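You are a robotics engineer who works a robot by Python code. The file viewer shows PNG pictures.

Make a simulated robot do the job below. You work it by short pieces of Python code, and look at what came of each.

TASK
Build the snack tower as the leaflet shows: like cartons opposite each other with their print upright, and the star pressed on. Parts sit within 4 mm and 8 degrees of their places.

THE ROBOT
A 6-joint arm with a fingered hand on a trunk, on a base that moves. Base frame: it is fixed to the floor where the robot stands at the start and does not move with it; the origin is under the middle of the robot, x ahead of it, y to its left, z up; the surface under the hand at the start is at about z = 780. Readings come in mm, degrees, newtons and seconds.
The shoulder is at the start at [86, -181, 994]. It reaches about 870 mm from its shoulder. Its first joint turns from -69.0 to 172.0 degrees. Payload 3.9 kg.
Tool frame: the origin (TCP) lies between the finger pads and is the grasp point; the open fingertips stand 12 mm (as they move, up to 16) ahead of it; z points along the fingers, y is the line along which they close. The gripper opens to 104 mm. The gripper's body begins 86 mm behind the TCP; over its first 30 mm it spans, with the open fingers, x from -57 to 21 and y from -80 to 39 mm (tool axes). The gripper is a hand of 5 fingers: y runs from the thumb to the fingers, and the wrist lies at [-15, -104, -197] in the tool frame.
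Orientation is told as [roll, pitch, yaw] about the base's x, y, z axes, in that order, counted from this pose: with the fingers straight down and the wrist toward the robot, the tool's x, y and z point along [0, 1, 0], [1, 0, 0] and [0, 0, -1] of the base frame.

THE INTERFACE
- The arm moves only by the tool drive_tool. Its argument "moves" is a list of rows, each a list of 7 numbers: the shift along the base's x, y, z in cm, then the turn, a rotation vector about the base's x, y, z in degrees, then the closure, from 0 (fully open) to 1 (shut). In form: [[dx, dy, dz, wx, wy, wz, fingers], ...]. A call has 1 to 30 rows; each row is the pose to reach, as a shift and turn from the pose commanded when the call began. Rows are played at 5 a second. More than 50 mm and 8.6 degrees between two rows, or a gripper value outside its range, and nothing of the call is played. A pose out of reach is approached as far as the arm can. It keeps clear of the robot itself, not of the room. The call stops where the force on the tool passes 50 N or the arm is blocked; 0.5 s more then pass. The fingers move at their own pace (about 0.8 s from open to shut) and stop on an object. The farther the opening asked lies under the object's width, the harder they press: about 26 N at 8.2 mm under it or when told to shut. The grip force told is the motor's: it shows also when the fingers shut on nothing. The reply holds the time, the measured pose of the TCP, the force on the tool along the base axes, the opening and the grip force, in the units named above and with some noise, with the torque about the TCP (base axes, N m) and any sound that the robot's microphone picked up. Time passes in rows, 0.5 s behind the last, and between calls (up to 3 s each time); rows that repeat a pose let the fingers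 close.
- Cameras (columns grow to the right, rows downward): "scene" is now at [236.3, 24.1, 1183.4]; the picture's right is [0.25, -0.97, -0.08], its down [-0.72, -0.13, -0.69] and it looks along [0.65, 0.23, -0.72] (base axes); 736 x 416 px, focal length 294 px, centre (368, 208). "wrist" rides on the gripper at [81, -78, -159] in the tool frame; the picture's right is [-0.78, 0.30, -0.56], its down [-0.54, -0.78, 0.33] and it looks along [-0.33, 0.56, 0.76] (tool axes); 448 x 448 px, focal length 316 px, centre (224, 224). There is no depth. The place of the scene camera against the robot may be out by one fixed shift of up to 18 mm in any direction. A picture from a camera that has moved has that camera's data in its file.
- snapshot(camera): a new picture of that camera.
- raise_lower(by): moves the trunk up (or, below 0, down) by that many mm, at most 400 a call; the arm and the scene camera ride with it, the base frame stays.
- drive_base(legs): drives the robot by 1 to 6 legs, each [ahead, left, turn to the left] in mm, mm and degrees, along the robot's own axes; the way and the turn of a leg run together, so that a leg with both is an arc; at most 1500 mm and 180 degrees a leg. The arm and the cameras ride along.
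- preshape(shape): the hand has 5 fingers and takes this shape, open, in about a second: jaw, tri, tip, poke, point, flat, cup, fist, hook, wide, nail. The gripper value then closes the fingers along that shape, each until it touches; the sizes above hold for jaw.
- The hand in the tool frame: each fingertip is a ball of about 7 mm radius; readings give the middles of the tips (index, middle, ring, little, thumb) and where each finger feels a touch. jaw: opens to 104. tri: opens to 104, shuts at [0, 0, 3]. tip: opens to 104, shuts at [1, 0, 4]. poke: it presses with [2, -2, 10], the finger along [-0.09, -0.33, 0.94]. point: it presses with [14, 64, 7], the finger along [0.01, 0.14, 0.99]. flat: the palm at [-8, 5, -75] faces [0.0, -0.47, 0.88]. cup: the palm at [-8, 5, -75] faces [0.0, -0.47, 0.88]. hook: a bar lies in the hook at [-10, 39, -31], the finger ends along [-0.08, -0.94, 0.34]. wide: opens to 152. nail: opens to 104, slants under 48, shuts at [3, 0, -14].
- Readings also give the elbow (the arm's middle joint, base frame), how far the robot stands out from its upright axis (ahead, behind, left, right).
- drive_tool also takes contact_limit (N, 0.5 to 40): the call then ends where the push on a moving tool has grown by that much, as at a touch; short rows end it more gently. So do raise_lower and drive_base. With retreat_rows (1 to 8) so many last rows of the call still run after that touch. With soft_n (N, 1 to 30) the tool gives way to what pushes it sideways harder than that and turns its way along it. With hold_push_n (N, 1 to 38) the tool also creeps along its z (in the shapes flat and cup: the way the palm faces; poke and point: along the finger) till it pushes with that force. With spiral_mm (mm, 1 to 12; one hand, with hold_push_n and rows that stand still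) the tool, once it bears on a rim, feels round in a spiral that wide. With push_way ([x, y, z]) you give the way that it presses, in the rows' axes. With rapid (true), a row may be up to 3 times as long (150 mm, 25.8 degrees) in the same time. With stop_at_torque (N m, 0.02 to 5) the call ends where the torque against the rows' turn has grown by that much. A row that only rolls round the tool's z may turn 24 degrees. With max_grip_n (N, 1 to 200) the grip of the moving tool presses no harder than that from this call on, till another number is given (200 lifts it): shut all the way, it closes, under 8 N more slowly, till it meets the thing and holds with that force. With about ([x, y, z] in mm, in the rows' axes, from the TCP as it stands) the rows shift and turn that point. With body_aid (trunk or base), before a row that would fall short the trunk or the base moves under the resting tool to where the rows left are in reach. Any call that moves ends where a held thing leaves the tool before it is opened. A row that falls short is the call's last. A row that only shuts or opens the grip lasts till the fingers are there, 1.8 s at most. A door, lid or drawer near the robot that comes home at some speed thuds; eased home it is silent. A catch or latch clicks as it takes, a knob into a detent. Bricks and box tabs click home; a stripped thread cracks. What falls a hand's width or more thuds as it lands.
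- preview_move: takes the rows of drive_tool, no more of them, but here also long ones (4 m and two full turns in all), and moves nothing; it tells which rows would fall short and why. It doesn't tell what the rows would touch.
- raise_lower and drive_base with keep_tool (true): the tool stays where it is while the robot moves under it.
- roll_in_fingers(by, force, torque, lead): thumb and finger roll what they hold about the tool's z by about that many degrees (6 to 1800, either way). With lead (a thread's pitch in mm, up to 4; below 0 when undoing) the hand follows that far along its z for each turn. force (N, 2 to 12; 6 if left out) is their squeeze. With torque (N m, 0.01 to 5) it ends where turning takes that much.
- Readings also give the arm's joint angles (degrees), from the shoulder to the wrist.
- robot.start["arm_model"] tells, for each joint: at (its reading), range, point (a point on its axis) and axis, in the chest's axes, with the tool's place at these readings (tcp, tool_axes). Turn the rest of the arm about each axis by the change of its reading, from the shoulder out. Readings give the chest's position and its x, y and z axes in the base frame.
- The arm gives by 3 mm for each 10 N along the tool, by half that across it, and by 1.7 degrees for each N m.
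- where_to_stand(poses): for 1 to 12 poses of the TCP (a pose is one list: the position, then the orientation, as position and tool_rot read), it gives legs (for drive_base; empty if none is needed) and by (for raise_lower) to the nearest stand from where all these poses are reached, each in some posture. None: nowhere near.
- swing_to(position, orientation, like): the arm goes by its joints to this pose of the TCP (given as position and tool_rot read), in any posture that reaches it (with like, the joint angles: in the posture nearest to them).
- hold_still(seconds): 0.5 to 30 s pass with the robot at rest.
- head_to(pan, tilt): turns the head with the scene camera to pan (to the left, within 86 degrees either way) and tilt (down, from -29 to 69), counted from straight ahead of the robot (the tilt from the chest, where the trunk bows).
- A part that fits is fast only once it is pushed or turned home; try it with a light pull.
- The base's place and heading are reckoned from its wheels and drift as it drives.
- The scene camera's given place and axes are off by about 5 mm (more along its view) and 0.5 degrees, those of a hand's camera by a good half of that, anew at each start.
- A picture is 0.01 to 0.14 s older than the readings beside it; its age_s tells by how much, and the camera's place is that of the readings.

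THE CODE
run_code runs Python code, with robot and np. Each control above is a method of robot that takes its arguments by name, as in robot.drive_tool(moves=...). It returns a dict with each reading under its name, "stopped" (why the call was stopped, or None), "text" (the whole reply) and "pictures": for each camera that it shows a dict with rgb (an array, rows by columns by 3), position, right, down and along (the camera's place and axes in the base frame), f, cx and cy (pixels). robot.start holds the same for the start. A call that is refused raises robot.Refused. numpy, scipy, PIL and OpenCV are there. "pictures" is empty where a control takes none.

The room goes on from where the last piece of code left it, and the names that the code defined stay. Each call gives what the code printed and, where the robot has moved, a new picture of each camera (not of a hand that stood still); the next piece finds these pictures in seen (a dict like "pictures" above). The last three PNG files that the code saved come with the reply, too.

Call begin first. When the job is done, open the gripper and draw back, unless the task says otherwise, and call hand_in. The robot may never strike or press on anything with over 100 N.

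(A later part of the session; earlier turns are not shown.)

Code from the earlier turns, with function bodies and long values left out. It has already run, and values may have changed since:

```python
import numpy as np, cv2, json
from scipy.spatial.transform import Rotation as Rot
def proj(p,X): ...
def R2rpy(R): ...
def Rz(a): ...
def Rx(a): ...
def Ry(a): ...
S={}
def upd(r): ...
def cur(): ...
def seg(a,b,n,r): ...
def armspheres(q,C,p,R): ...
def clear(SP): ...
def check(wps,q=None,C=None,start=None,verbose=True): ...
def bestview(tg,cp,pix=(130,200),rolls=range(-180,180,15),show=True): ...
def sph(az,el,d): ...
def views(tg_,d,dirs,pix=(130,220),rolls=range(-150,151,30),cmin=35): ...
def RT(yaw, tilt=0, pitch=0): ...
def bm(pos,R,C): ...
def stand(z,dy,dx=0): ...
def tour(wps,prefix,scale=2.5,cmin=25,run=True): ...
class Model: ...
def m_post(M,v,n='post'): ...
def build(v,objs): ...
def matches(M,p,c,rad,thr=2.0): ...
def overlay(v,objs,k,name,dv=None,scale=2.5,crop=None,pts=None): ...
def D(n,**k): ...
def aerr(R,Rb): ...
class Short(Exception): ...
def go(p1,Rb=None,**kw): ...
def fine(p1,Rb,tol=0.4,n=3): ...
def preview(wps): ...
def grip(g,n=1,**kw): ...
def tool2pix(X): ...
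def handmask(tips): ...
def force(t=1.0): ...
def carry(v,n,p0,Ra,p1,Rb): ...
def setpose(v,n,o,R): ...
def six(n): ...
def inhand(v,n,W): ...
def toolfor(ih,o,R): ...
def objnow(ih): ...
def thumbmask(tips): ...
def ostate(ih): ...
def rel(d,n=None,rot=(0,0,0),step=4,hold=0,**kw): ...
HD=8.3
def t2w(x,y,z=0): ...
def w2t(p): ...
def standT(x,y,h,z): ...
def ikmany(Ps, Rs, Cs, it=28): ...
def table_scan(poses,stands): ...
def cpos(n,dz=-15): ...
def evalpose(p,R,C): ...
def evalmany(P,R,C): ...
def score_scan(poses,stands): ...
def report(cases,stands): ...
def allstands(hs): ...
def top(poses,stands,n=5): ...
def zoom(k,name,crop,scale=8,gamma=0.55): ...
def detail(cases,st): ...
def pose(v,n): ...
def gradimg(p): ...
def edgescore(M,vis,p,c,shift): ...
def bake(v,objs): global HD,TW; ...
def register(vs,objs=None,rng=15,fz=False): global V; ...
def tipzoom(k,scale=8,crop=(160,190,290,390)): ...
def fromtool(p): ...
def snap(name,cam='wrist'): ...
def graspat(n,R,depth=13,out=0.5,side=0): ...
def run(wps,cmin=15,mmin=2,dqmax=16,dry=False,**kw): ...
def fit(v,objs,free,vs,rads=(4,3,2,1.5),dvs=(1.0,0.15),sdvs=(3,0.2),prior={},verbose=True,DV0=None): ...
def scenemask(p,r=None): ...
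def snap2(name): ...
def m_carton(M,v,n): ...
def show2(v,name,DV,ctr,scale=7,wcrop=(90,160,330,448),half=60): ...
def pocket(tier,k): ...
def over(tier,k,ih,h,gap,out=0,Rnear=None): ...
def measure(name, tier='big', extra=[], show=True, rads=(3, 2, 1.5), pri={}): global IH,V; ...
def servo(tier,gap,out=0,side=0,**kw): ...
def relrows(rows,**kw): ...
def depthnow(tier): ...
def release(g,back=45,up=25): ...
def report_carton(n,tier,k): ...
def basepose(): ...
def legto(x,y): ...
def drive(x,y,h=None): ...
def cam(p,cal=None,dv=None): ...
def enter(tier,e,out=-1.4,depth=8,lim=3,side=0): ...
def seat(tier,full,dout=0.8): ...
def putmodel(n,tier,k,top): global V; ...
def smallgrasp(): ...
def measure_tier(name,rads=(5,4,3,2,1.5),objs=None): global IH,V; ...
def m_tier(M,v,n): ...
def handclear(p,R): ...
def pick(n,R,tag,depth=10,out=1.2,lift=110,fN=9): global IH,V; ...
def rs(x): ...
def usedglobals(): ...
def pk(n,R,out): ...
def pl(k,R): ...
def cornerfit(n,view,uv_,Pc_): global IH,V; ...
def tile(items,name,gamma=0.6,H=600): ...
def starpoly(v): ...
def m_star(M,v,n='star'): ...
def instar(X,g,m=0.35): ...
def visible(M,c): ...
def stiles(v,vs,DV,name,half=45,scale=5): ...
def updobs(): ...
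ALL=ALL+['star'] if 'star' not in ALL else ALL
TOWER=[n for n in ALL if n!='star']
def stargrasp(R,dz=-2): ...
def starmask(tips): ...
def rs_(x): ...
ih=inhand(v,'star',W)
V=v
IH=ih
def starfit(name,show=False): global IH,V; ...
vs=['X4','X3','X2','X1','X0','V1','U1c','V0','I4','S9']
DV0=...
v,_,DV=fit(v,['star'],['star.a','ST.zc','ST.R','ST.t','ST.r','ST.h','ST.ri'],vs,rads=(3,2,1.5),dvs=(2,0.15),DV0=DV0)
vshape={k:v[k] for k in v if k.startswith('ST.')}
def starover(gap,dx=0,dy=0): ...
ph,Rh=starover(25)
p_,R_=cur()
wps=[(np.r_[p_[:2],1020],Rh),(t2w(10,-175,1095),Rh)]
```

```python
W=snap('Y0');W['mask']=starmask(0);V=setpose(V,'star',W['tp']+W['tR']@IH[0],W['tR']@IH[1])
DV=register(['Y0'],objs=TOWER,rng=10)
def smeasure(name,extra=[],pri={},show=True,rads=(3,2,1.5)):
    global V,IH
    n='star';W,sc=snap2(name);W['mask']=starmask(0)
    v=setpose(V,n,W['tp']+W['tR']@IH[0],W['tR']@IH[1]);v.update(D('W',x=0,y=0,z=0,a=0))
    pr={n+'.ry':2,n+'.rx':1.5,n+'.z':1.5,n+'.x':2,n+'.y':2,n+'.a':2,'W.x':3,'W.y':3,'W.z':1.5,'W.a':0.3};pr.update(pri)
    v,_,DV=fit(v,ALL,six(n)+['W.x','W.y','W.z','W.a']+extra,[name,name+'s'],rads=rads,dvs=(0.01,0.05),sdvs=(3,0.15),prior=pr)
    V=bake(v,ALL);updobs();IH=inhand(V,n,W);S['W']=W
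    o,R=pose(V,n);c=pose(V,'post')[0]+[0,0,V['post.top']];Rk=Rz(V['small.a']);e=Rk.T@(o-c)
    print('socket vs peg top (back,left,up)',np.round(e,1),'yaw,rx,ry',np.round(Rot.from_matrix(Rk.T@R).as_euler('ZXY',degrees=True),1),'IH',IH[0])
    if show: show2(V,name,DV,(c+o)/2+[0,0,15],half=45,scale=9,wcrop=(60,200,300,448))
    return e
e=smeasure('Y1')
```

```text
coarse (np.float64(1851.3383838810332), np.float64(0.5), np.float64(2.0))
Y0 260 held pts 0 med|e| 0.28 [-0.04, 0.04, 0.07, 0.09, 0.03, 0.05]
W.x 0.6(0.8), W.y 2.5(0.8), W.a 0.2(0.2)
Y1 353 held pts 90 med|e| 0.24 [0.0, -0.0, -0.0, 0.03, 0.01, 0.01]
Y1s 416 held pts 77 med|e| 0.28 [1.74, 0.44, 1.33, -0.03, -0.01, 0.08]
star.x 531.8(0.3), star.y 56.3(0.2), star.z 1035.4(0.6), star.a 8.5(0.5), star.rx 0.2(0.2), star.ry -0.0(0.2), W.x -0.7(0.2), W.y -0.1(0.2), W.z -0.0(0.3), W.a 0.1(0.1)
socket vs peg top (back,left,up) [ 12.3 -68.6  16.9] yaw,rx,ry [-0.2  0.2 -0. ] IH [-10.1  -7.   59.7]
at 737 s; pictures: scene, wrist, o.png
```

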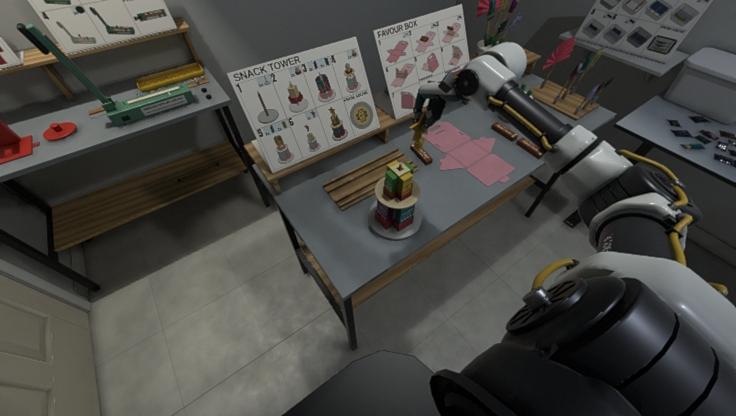

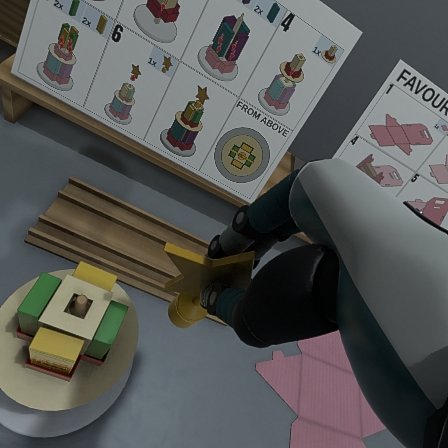

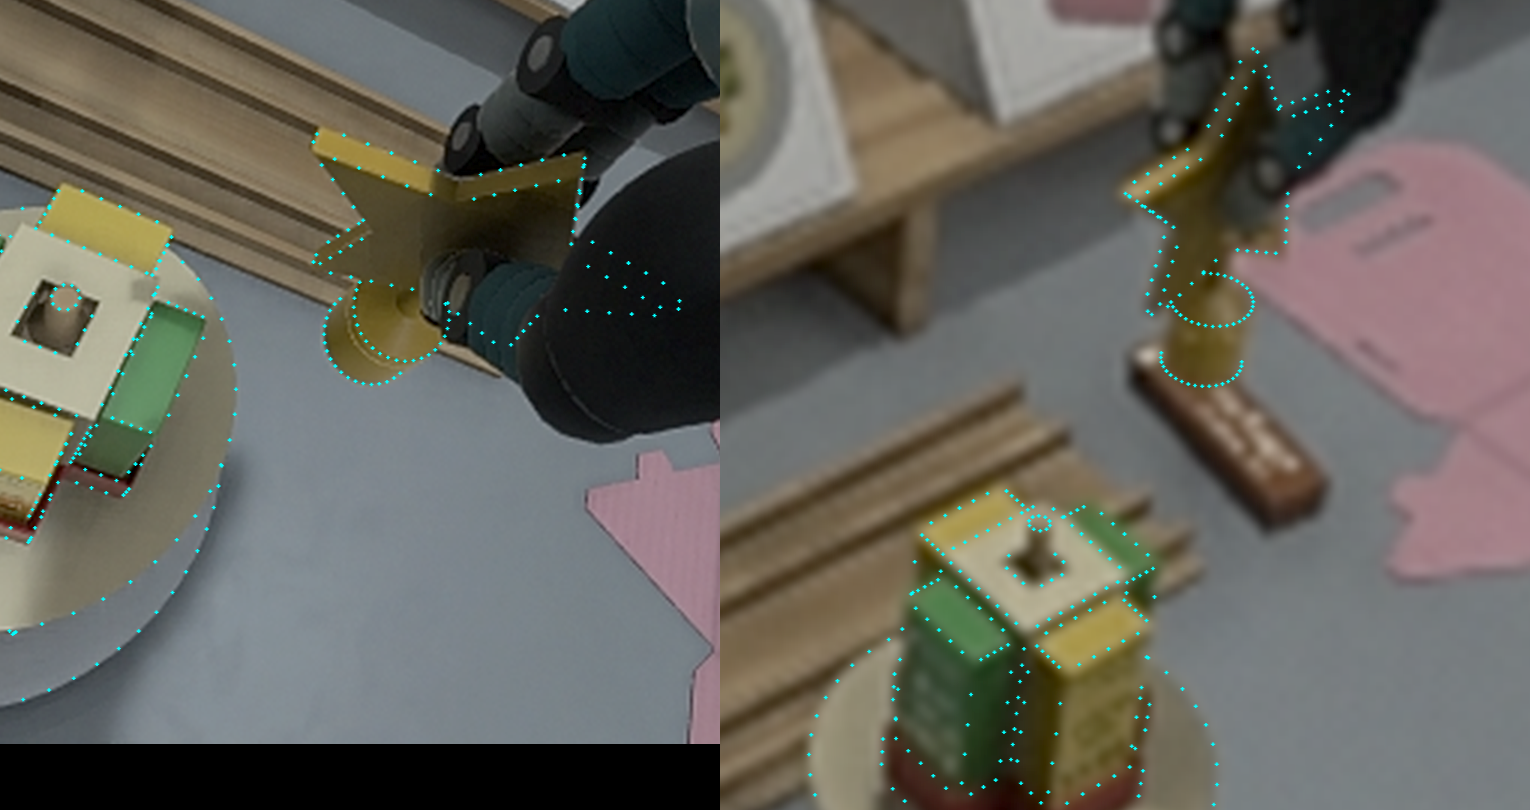

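```python
ph,Rh=starover(16);pf,Rf=starover(-20)
run([(ph,Rh),(pf,Rf)],dry=True,cmin=5)
run([(ph,Rh)],step=10,contact_limit=3)
e=smeasure('Y2')
```

```text
[ 511.  122. 1095.] [10. -5.  6.] q [  4.  68.   0. 109.  64. -58.  24.] marg 35 dq 5 arm post 179 hand post 64
   [ 511.  122. 1059.] [10. -5.  6.] q [  3.  63.   0. 107.  60. -58.  21.] marg 36 dq 3 arm post 146 hand post 30
   [ 511.  122. 1095.] [10. -5.  6.] q [  4.  68.   0. 109.  64. -58.  24.] marg 35 dq 5 arm post 179 hand post 64
at [ 511.3  123.1 1095.9] [10.1 -5.1  5.8] [  3.  70.   0. 110.  64. -57.  26.] gap 0.1
Y2 360 held pts 90 med|e| 0.27 [0.0, -0.0, -0.0, 0.01, 0.01, -0.01]
Y2s 416 held pts 73 med|e| 0.28 [1.31, 0.79, 1.3, -0.03, -0.01, 0.06]
star.x 510.2(0.3), star.y 123.4(0.2), star.z 1035.3(0.6), star.a 9.0(0.5), star.rx 0.5(0.2), star.ry -0.0(0.2), W.x -0.1(0.3), W.y 0.5(0.2), W.z -0.2(0.4), W.a -0.1(0.1)
socket vs peg top (back,left,up) [ 1.1  0.4 17.1] yaw,rx,ry [ 0.4  0.5 -0. ] IH [-9.9 -7.2 59.6]
at 741 s; pictures: scene, wrist, o.png
```

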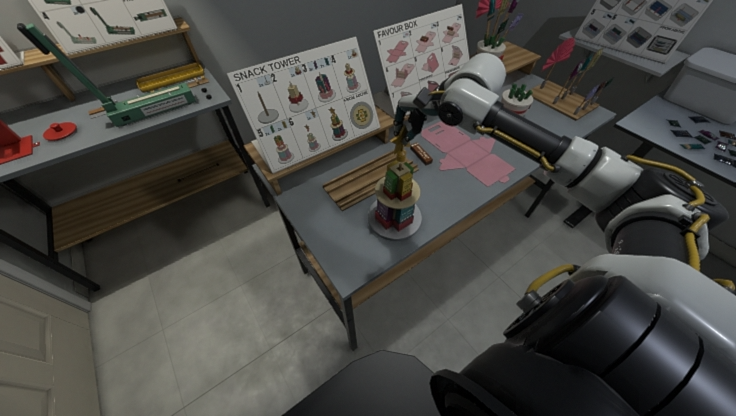

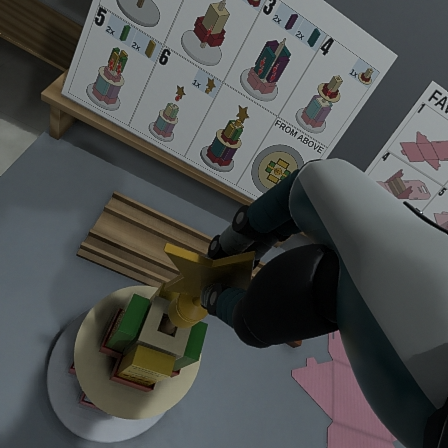

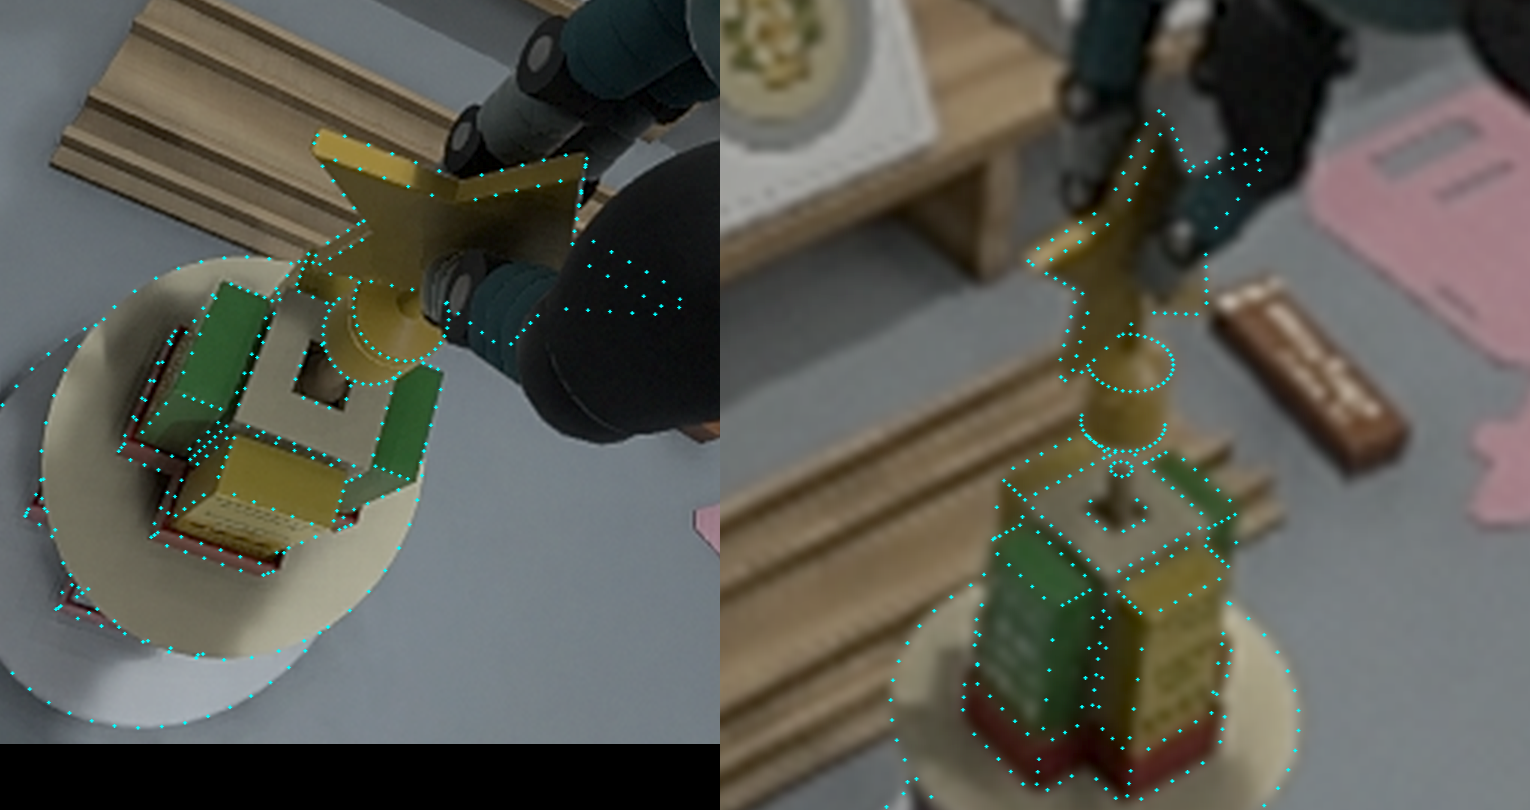

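```python
def sservo(gap,**kw):
    W=S['W'];p1,R1=starover(gap);d=p1-W['tp'];kw.setdefault('contact_limit',2.5)
    r=rel(d,rot=aerr(R1,W['tR']),step=3,**kw);print('moved',np.round(d,1),r['stopped'],'F',force(0.5));return r
sservo(4)
e=smeasure('Y3')
```

```text
moved [ -1.1  -0.1 -13. ] None F [-0.1 -0.1 -0.4]
Y3 359 held pts 90 med|e| 0.25 [0.0, -0.0, 0.0, 0.01, 0.04, -0.02]
Y3s 390 held pts 74 med|e| 0.30 [0.99, 0.8, 0.58, -0.07, -0.0, 0.04]
star.x 507.9(0.3), star.y 124.1(0.2), star.z 1021.6(0.7), star.a 8.9(0.5), star.rx -0.2(0.2), star.ry 0.0(0.2), W.x -1.1(0.3), W.y 0.6(0.2), W.z 0.4(0.3), W.a 0.0(0.1)
socket vs peg top (back,left,up) [-0.2  0.7  3. ] yaw,rx,ry [ 0.2 -0.2  0. ] IH [-10.2  -7.2  59.8]
at 743 s; pictures: scene, wrist, o.png
```

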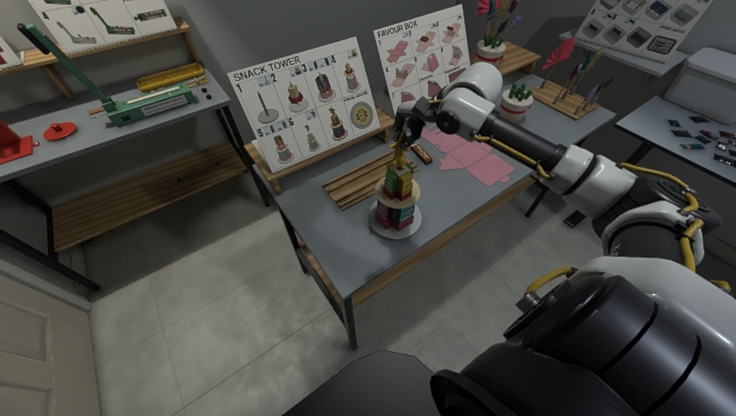

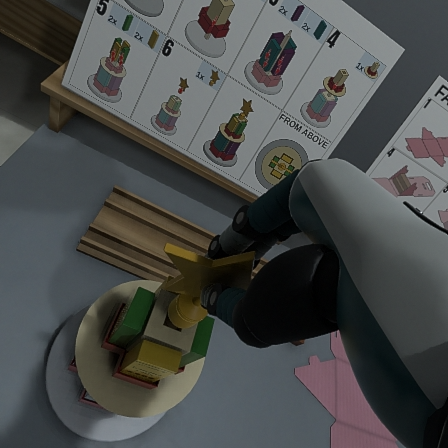

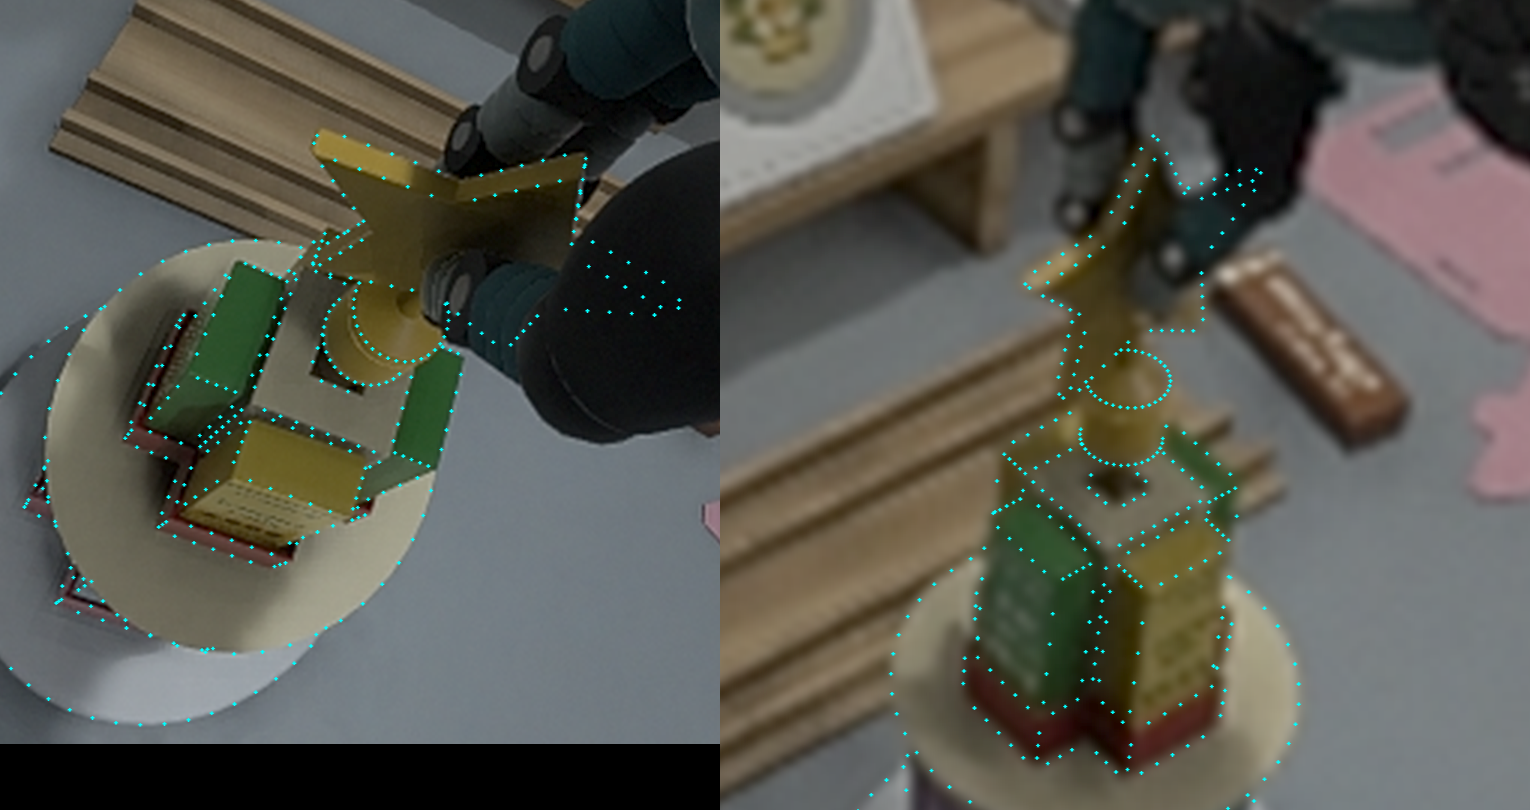

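```python
Rk=Rz(V['small.a'])
def sounds(r): return [l for l in r['text'].split('\n') if any(w in l.lower() for w in('sound','click','hear','thud','micro'))]
rows=[Rk@[-e[0],-e[1]*0.8,-z] for z in np.arange(0.5,20,1.5)]
r=relrows(rows,contact_limit=3);print(r['stopped'],r['contact_force'],r['moment'],sounds(r));print(force(0.5))
e=smeasure('Y4')
```

```text
None [-0.4, 0.2, 1.2] [-0.01, -0.04, -0.03] []
[-0.1 -0.3  0.8]
Y4 344 held pts 89 med|e| 0.22 [-0.0, 0.0, 0.0, 0.0, 0.01, -0.01]
Y4s 379 held pts 70 med|e| 0.28 [2.06, 0.27, -0.11, -0.05, -0.02, 0.09]
star.x 507.5(0.3), star.y 122.7(0.2), star.z 1005.4(0.6), star.a 9.0(0.5), star.rx -0.3(0.2), star.ry -0.5(0.2), W.x 0.3(0.2), W.y -1.1(0.2), W.z -0.1(0.3), W.a -0.0(0.1)
socket vs peg top (back,left,up) [ -0.9   0.5 -13.1] yaw,rx,ry [ 0.4 -0.3 -0.5] IH [-9.6 -7.3 58.4]
at 747 s; pictures: scene, wrist, o.png
```

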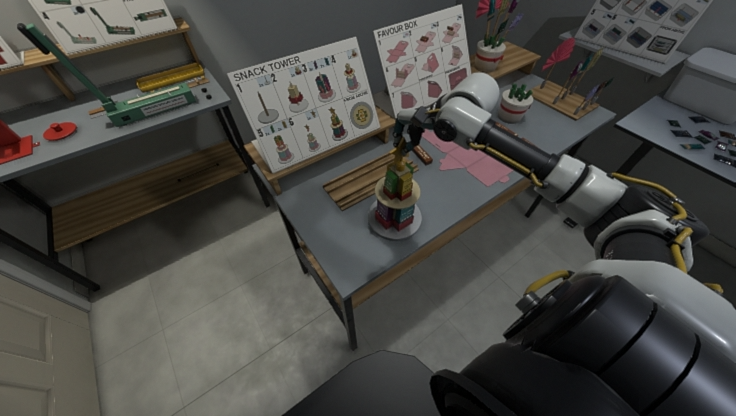

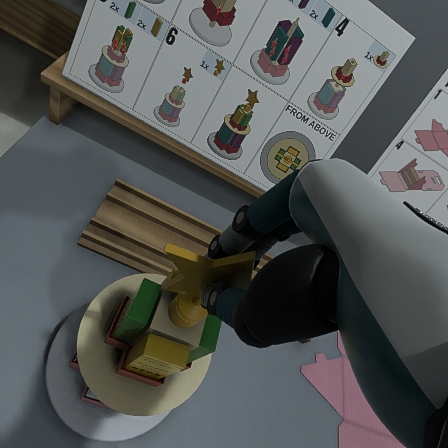

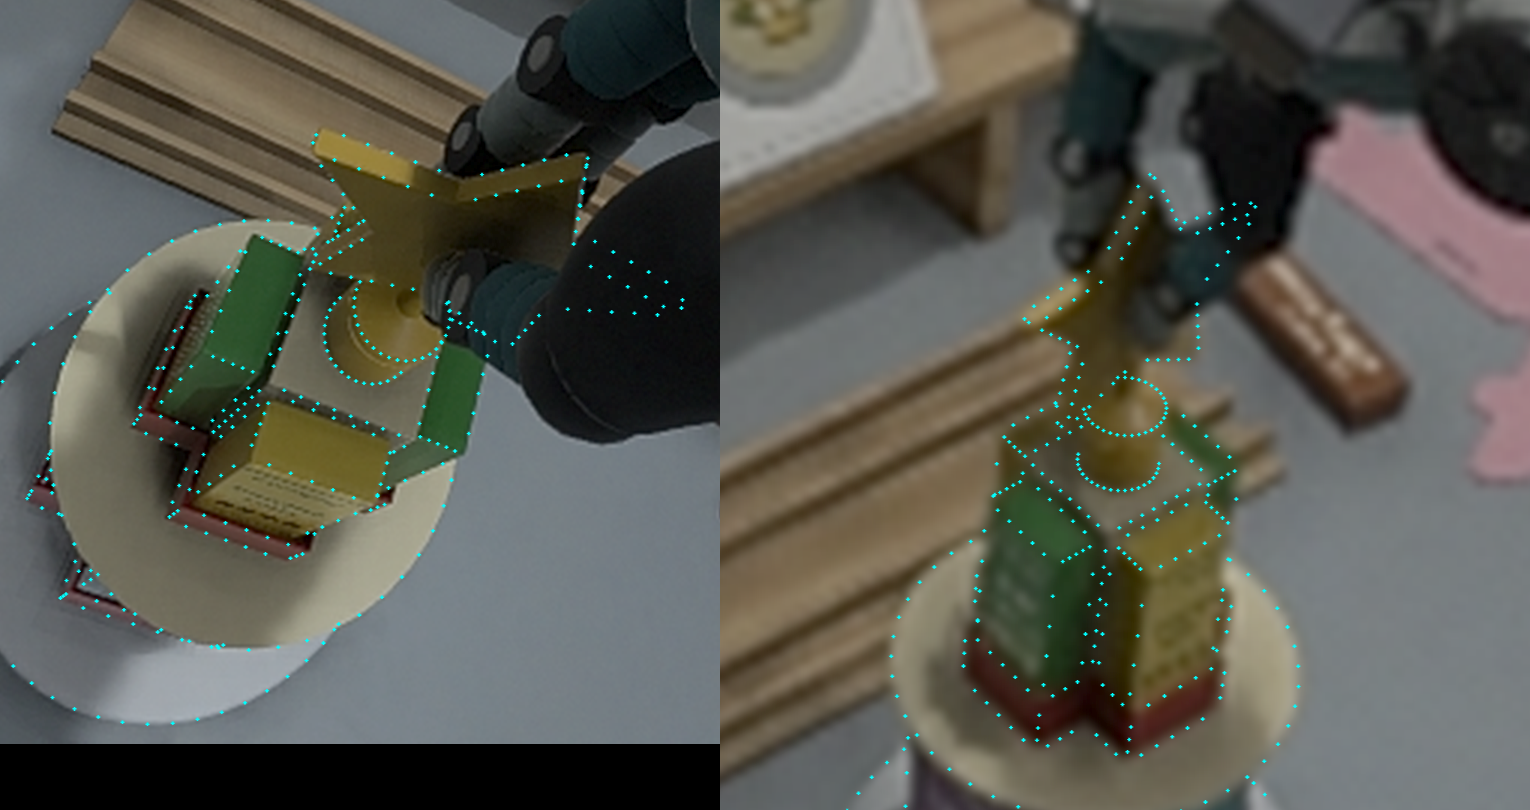

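```python
z0=cur()[0][2];print(z0)
for i in range(5):
    r=rel([0,0,-1.5],n=2,hold=1,contact_limit=8);r2=upd(robot.hold_still(seconds=0.5))
    F=np.array(r2['mean force']);print(i,r['stopped'],'z',np.round(r2['position'],1),'F',F,'M',r2['moment'],sounds(r),sounds(r2),np.array(r2['fingertips'])[[0,1,4],2])
    if F[2]>11 or np.abs(F[:2]).max()>3: break
print(r['text'])
e=smeasure('Y5',pri={'star.z':3})
```

```text
1065.3
0 None z [ 510.1  122.4 1064.6] F [0.3 0.9 4.9] M [0.0, 0.0, -0.01] ['heard: snap'] [] [3.7 3.4 2. ]
1 None z [ 511.   124.1 1064.7] F [0.2 1.3 7.2] M [0.01, -0.01, 0.0] [] [] [4.2 3.9 2. ]
2 None z [ 509.9  123.2 1065.3] F [0.2 0.6 9.8] M [0.0, 0.03, -0.03] [] [] [4.  2.6 2.2]
3 None z [ 509.4  124.6 1064. ] F [ 0.   0.4 11.6] M [0.02, 0.07, -0.01] [] [] [4.  3.1 2.4]
t: 753.0
position: [511.2, 122.3, 1064.8]
tool_rot: [9.3, -5.5, 5.9]
contact_force: [0.6, -0.2, 11.8]
moment: [0.02, 0.01, -0.03]
finger_gap: 0.0
grip_force: 26.0
shape: tri
fingertips: [[7.3, 5.5, 4.0], [-6.1, 5.7, 3.4], [-25.3, -4.5, -65.0], [-36.8, -5.0, -69.6], [0.3, -8.8, 2.8]]
touch: [[8.6, 1.7, 3.6], [-6.4, 2.4, 3.4], -, -, [-1.0, -3.0, 3.3]]
joint angles: [1.2, 64.9, 0.0, 108.2, 59.4, -56.0, 23.4]
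elbow: [85.7, 22.2, 1206.2]
joints allow a turn about the tool's z of: [80.0, -90.0]
trunk travel left (down, up): [-449.0, 8.0]
robot x, y, heading: [-26.0, 493.8, 8.1]
stands out: [524.0, 314.0, 284.0, 559.0]
chest position: [-56.4, 482.1, 1345.7]
chest axes: [[0.9895, 0.1445, 0.0005], [-0.1445, 0.9895, 0.0033], [0.0, -0.0033, 1.0]]
head pan, tilt: [-34.9, 51.9]
Y5 347 held pts 89 med|e| 0.20 [0.0, -0.0, 0.0, 0.02, 0.01, 0.0]
Y5s 386 held pts 71 med|e| 0.28 [1.33, 0.8, 0.15, -0.05, -0.03, 0.07]
star.x 508.0(0.3), star.y 123.3(0.2), star.z 1004.8(0.6), star.a 8.4(0.4), star.rx -0.3(0.2), star.ry -0.2(0.2), W.x 0.2(0.2), W.y 0.9(0.2), W.z -0.5(0.3), W.a 0.0(0.1)
socket vs peg top (back,left,up) [ -0.7   0.2 -13.3] yaw,rx,ry [-0.2 -0.3 -0.2] IH [-9.4 -8.  57.9]
at 754 s; pictures: scene, wrist, o.png
```

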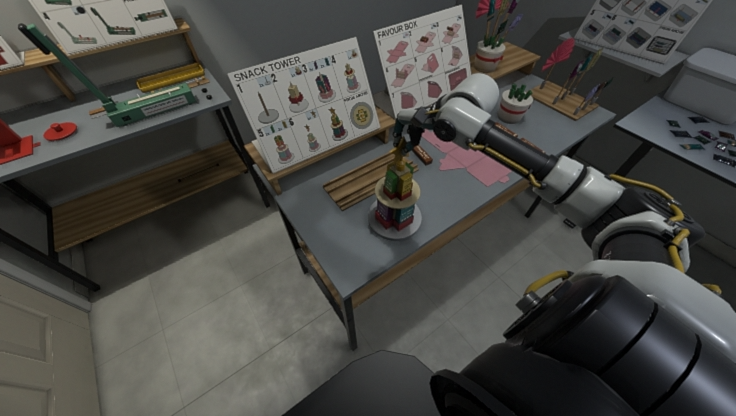

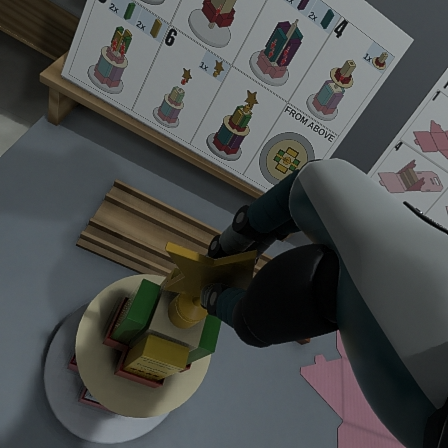

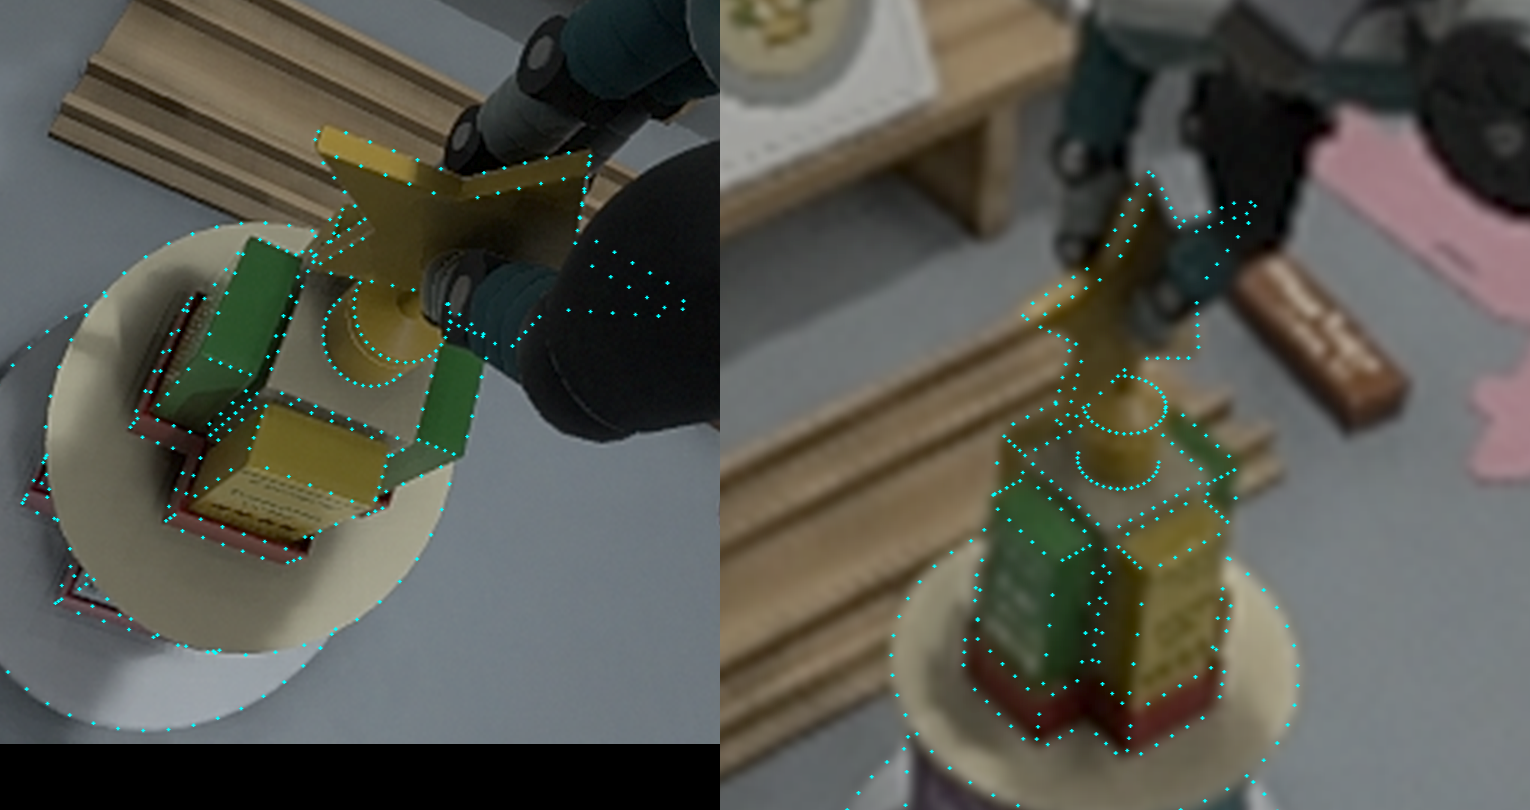

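```python
r=rel([0,0,3],n=3,hold=1);print(force(0.5),cur()[0],sounds(r))
for i in range(8):
    r=rel([0,0,0.7],n=1,hold=1);r2=upd(robot.hold_still(seconds=0.7))
    F=np.array(r2['mean force']);print(i,r['stopped'],'z',np.round(r2['position'],1),'F',F,sounds(r),sounds(r2))
    if F[2]<-1.4: break
e=smeasure('Y6',pri={'star.z':3})
```

```text
[0.8 0.5 6.9] [ 509.5  124.5 1064.2] []
0 None z [ 509.5  124.5 1064.2] F [1.1 0.2 6.6] [] []
1 None z [ 509.5  124.4 1064.3] F [ 0.9 -0.   4.9] [] []
2 None z [ 509.6  124.3 1064.5] F [0.9 0.2 3.5] [] []
3 None z [ 509.6  124.3 1064.5] F [1.  0.  3.3] [] []
4 None z [ 511.5  122.6 1065.3] F [1.3 1.1 2.9] [] []
5 None z [ 511.5  122.7 1065.4] F [1.4 0.2 1.9] [] []
6 None z [ 511.6  122.7 1065.6] F [ 1.   0.3 -0.3] [] []
7 None z [ 511.6  122.7 1065.6] F [ 0.7 -0.1 -0.3] [] []
Y6 344 held pts 89 med|e| 0.20 [-0.0, -0.0, 0.0, -0.0, -0.01, -0.0]
Y6s 377 held pts 71 med|e| 0.29 [1.56, -0.04, 0.18, -0.04, -0.02, 0.08]
star.x 508.3(0.3), star.y 122.8(0.2), star.z 1006.4(0.6), star.a 8.6(0.5), star.rx -0.2(0.2), star.ry -0.2(0.2), W.x 0.5(0.2), W.y -0.7(0.2), W.z 0.4(0.3), W.a 0.1(0.1)
socket vs peg top (back,left,up) [ -0.9   0.4 -12.1] yaw,rx,ry [-0.2 -0.2 -0.2] IH [-9.3 -8.  58.2]
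at 766 s; pictures: scene, wrist, o.png
```

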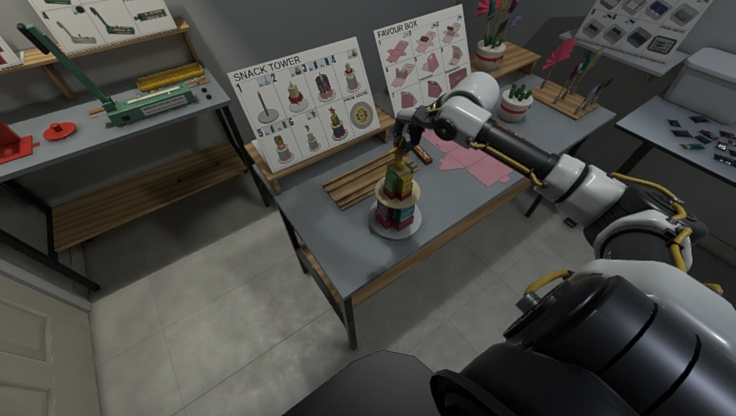

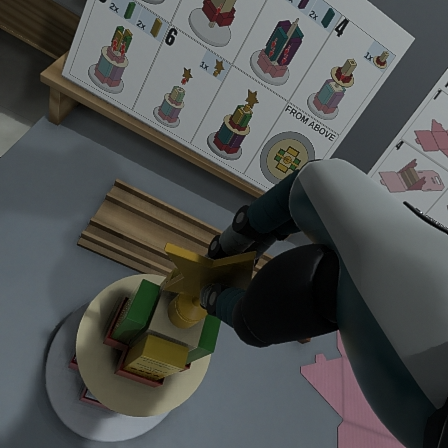

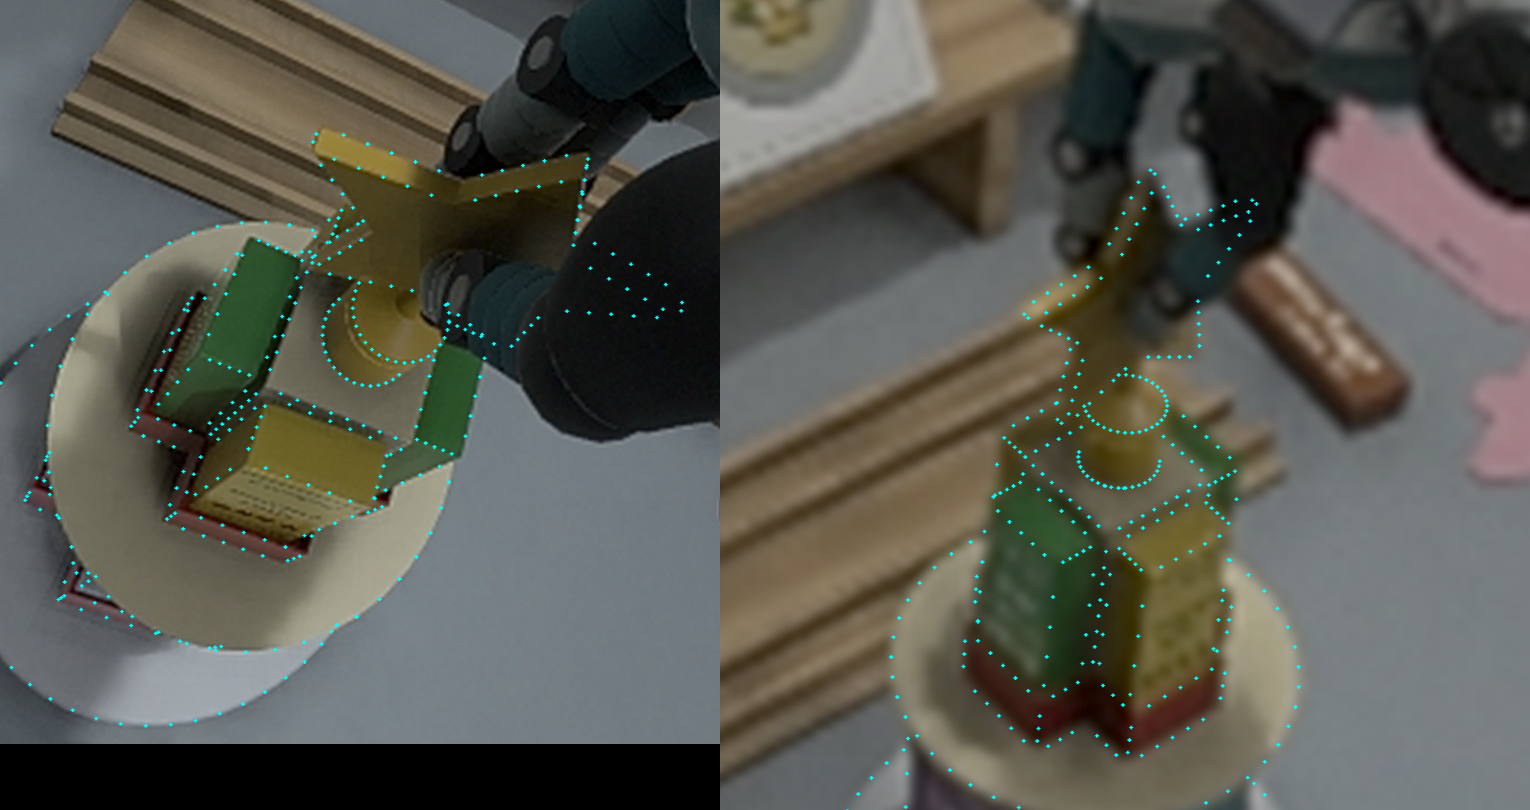

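```python
for i in range(4):
    r=rel([0.3 if i==0 else 0,0,0.6],n=1,hold=1);r2=upd(robot.hold_still(seconds=0.8))
    F=np.array(r2['mean force']);print(i,r['stopped'],'z',np.round(r2['position'],1),'F',F,sounds(r),sounds(r2))
    if F[2]<-1.4: break
e=smeasure('Y7',pri={'star.z':3})
```

```text
0 None z [ 512.1  122.6 1065.8] F [-1.6  1.1 -3.4] [] []
Y7 346 held pts 90 med|e| 0.22 [-0.0, -0.0, 0.0, 0.01, 0.0, 0.0]
Y7s 372 held pts 70 med|e| 0.26 [1.75, -0.11, -0.14, -0.04, -0.04, 0.11]
star.x 508.3(0.3), star.y 122.9(0.2), star.z 1006.7(0.6), star.a 8.5(0.5), star.rx -0.1(0.2), star.ry -0.2(0.2), W.x 0.0(0.2), W.y 0.0(0.2), W.z 0.1(0.3), W.a 0.0(0.1)
socket vs peg top (back,left,up) [ -0.8   0.5 -11.9] yaw,rx,ry [-0.3 -0.1 -0.2] IH [-9.  -8.4 58.2]
at 768 s; pictures: scene, wrist, o.png
```

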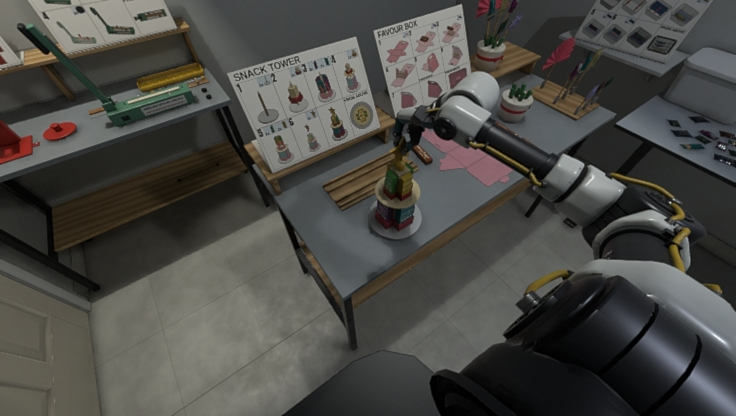

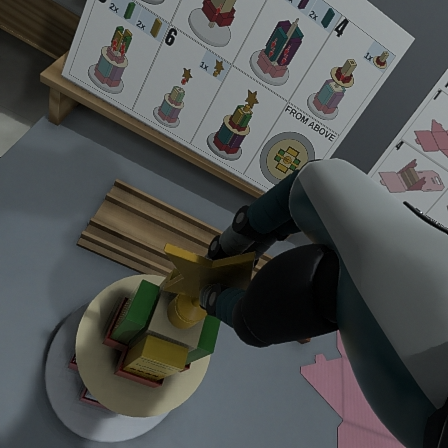

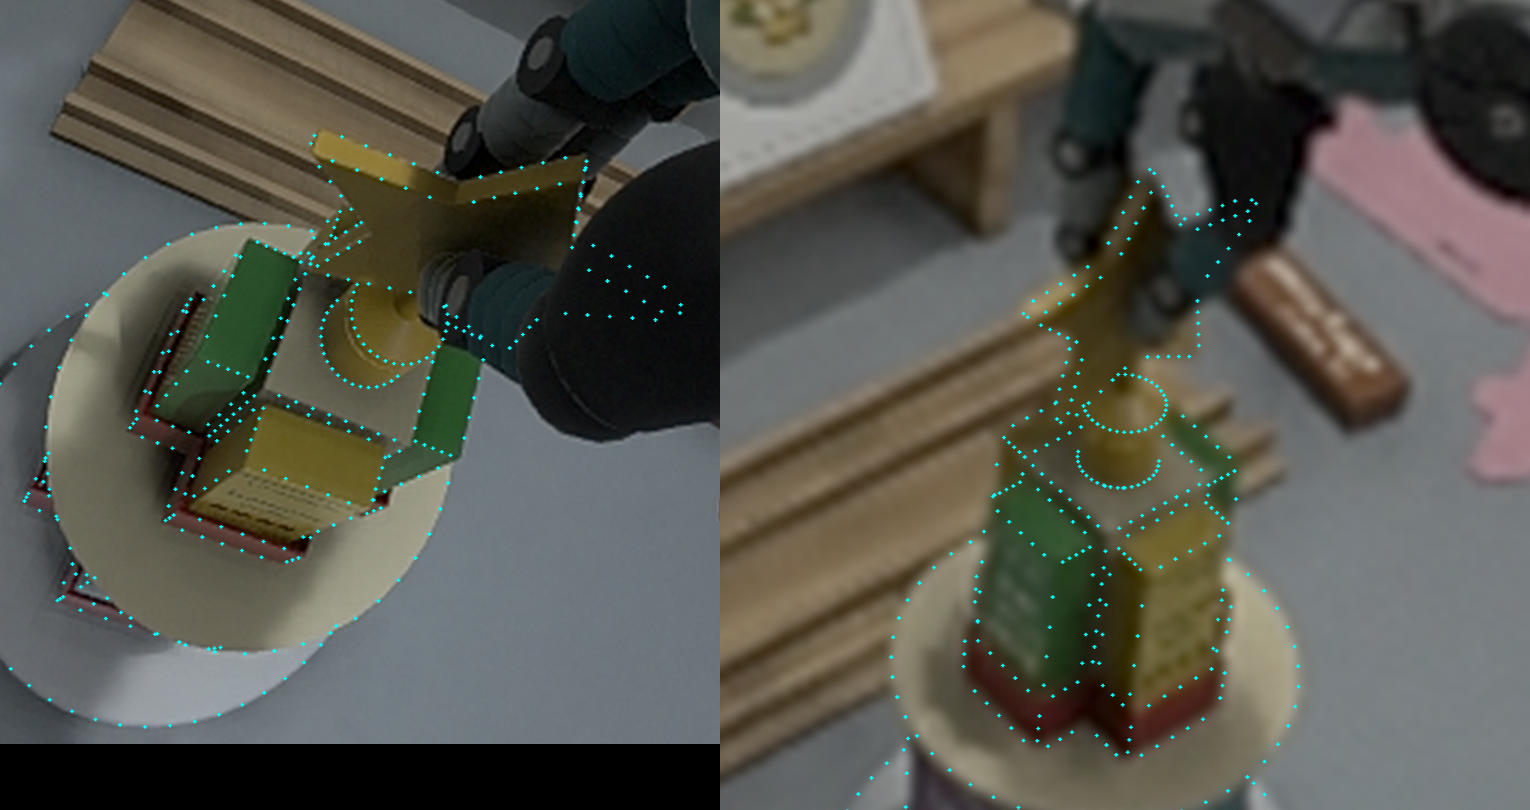

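```python
for i in range(5):
    r=rel([-0.2 if i==0 else 0,0,-0.9],n=1,hold=1);F=force(0.6);print(F,sounds(r))
    if F[2]>2.0: break
r=grip(0.86,3);print(force(0.5))
r=grip(0.70,3);S['held']=None;print(force(0.5))
W=snap('Y8');tips=np.array(W['tips'])[[0,1,4]];ih=inhand(V,'star',W);print('tips in star frame',(tips-ih[0])@ih[1])
p_,R_=cur();r=go(p_+[0,0,62],R_,step=6,contact_limit=2.5);print(r['stopped'],sounds(r))
W,sc=snap2('Y9')
v=dict(V);v.update(D('W',x=0,y=0,z=0,a=0))
v,_,DV=fit(v,ALL,six('star')+['W.x','W.y','W.z','W.a'],['Y9','Y9s'],rads=(3,2,1.5),dvs=(0.01,0.05),prior={'star.z':3,'star.rx':2,'star.ry':2,'W.a':.3,'W.z':1.5})
V=bake(v,ALL);updobs()
def starrep():
    o,R=pose(V,'star');c=pose(V,'post')[0]+[0,0,V['post.top']];Rk=Rz(V['small.a'])
    print('socket vs peg top',np.round(Rk.T@(o-c),1),'over core top %.1f'%(o[2]-V['small.z']-V['small.h']),'yaw,rx,ry',np.round(Rot.from_matrix(Rk.T@R).as_euler('ZXY',degrees=True),1))
starrep();show2(V,'Y9',DV,pose(V,'star')[0]+[0,0,15],half=50,scale=8,wcrop=(60,200,300,448))
```

```text
[-0.7  0.9 -1.8] []
[-0.5 -1.9  0.2] []
[-1.6 -0.4  0.8] []
[-0.2  0.2  2.9] []
grip None gap 16.3 gf 0.0 F [-0.7, -0.3, 0.3] tips [[9.2, 13.6, 3.9], [-8.7, 14.9, 3.1], [-25.1, -7.1, -56.3], [-36.4, -7.6, -62.0], [0.1, -16.1, 2.9]] []
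[-0.   0.1  0.2]
grip None gap 30.1 gf 0.1 F [0.1, -0.4, -0.3] tips [[9.3, 22.1, 4.0], [-9.0, 22.7, 4.0], [-25.1, -7.1, -56.3], [-36.4, -7.6, -62.0], [-0.3, -22.8, 3.2]] []
[-0.3  0.3  0.1]
tips in star frame [[ 25.5   8.1  56. ]
 [ 25.5  -9.9  53. ]
 [-19.6   0.6  51.4]]
go: None p [ 510.3  124.8 1125.1] err [-0.9  1.2  0.1] rot [ 9.4 -5.1  5.8] aerr [-0.   0.  -0.1] F [0.3, -0.4, -0.3] gap 30.1 0.0 q [  2.  76.   0. 112.  67. -55.  29.]
None []
Y9 351 held pts 0 med|e| 0.23 [0.0, -0.0, 0.0, -0.0, 0.01, -0.01]
Y9s 409 held pts 0 med|e| 0.28 [0.89, 0.09, -0.82, -0.08, -0.05, 0.14]
star.x 508.8(0.3), star.y 122.5(0.2), star.z 1005.4(0.8), star.a 7.8(0.5), star.rx -0.0(0.2), star.ry 0.0(0.2), W.x -0.1(0.3), W.y 1.2(0.3), W.z -0.3(0.5), W.a -0.1(0.2)
socket vs peg top [ -0.4  -0.  -13.3] over core top 2.1 yaw,rx,ry [-0.9 -0.   0. ]
at 780 s; pictures: scene, wrist, o.png
```

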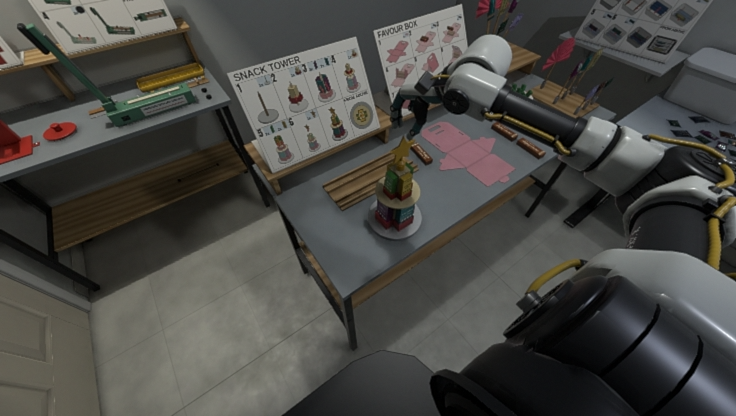

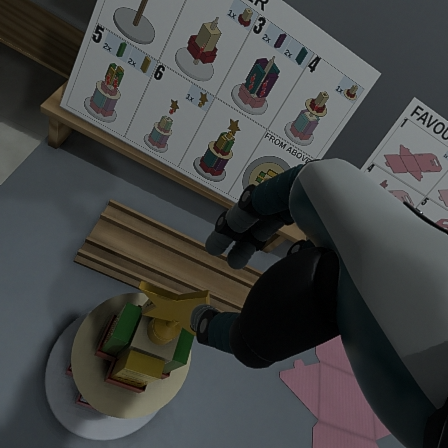

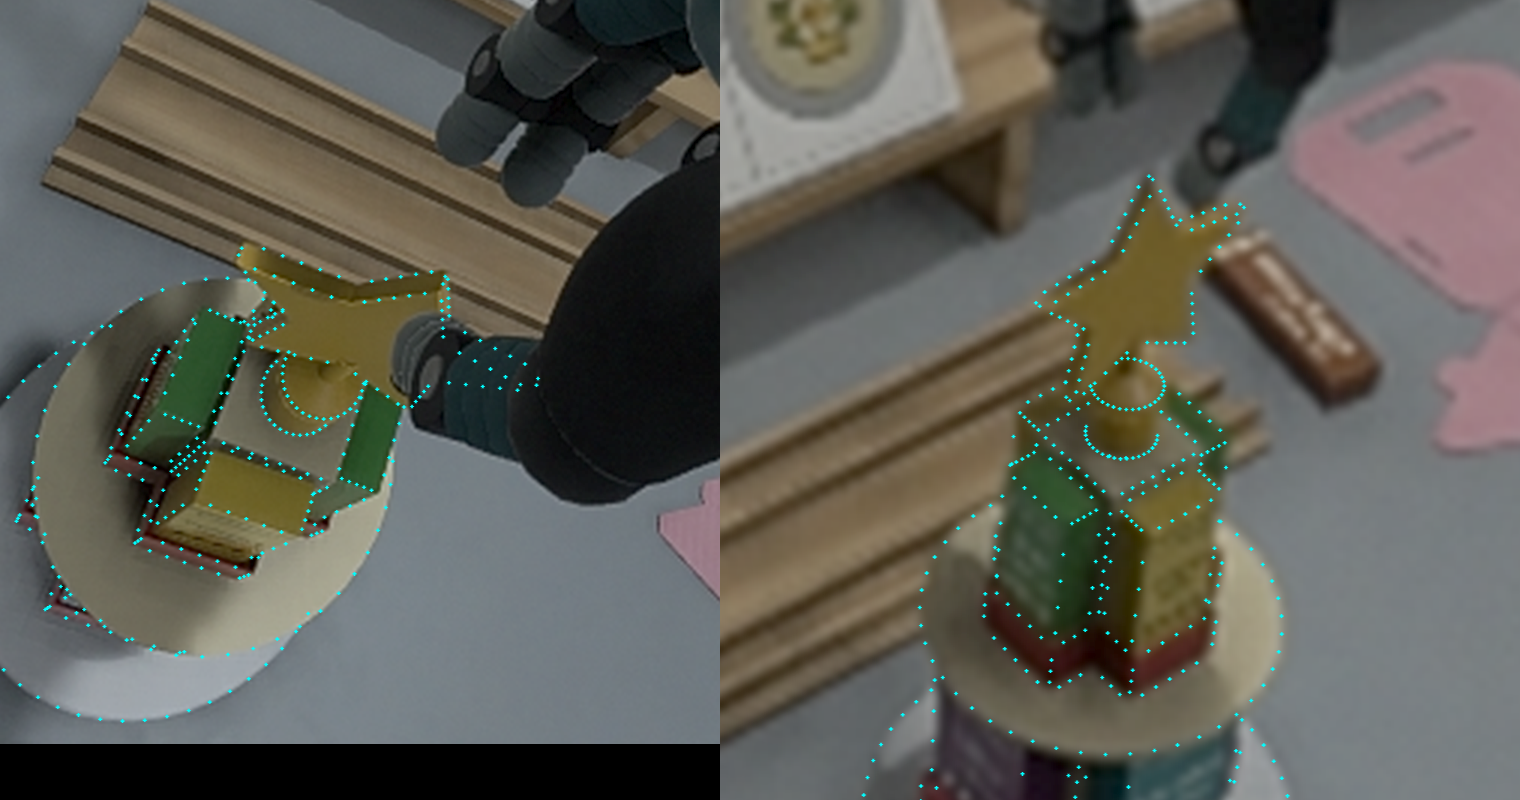

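```python
p_,R_=cur()
cands=[[(p_+[0,0,22],RT(0,5)),(t2w(10,-140,1140),RT(15,0))],[(p_+[0,0,20],R_),(t2w(20,-140,1130),RT(10,0))]]
for wps in cands:
    try:
        run(wps,dry=True);break
    except Short: wps=None
if wps: 
    run(wps,step=12,contact_limit=3)
    W,sc=snap2('Z0')
```

```text
[ 510.  125. 1147.] [5. 0. 9.] q [ 20.  61.   0. 109.  61. -81.  18.] marg 34 dq 15 arm post 220 hand post 105
   [ 540.  -13. 1140.] [ 0.  0. 24.] q [ 39.  58.   0.  73.  67. -86. -28.] marg 29 dq 9 arm post 234 hand post 117
   [ 510.  125. 1147.] [5. 0. 9.] q [ 20.  61.   0. 109.  61. -81.  18.] marg 34 dq 15 arm post 220 hand post 105
   [ 540.  -13. 1140.] [ 0.  0. 24.] q [ 39.  58.   0.  73.  67. -86. -28.] marg 29 dq 9 arm post 234 hand post 117
at [ 538.2  -13.3 1141.7] [ 0.2  0.1 23.6] [ 37.  59.   0.  75.  69. -86. -26.] gap 30.1
at 788 s; pictures: scene, wrist
```

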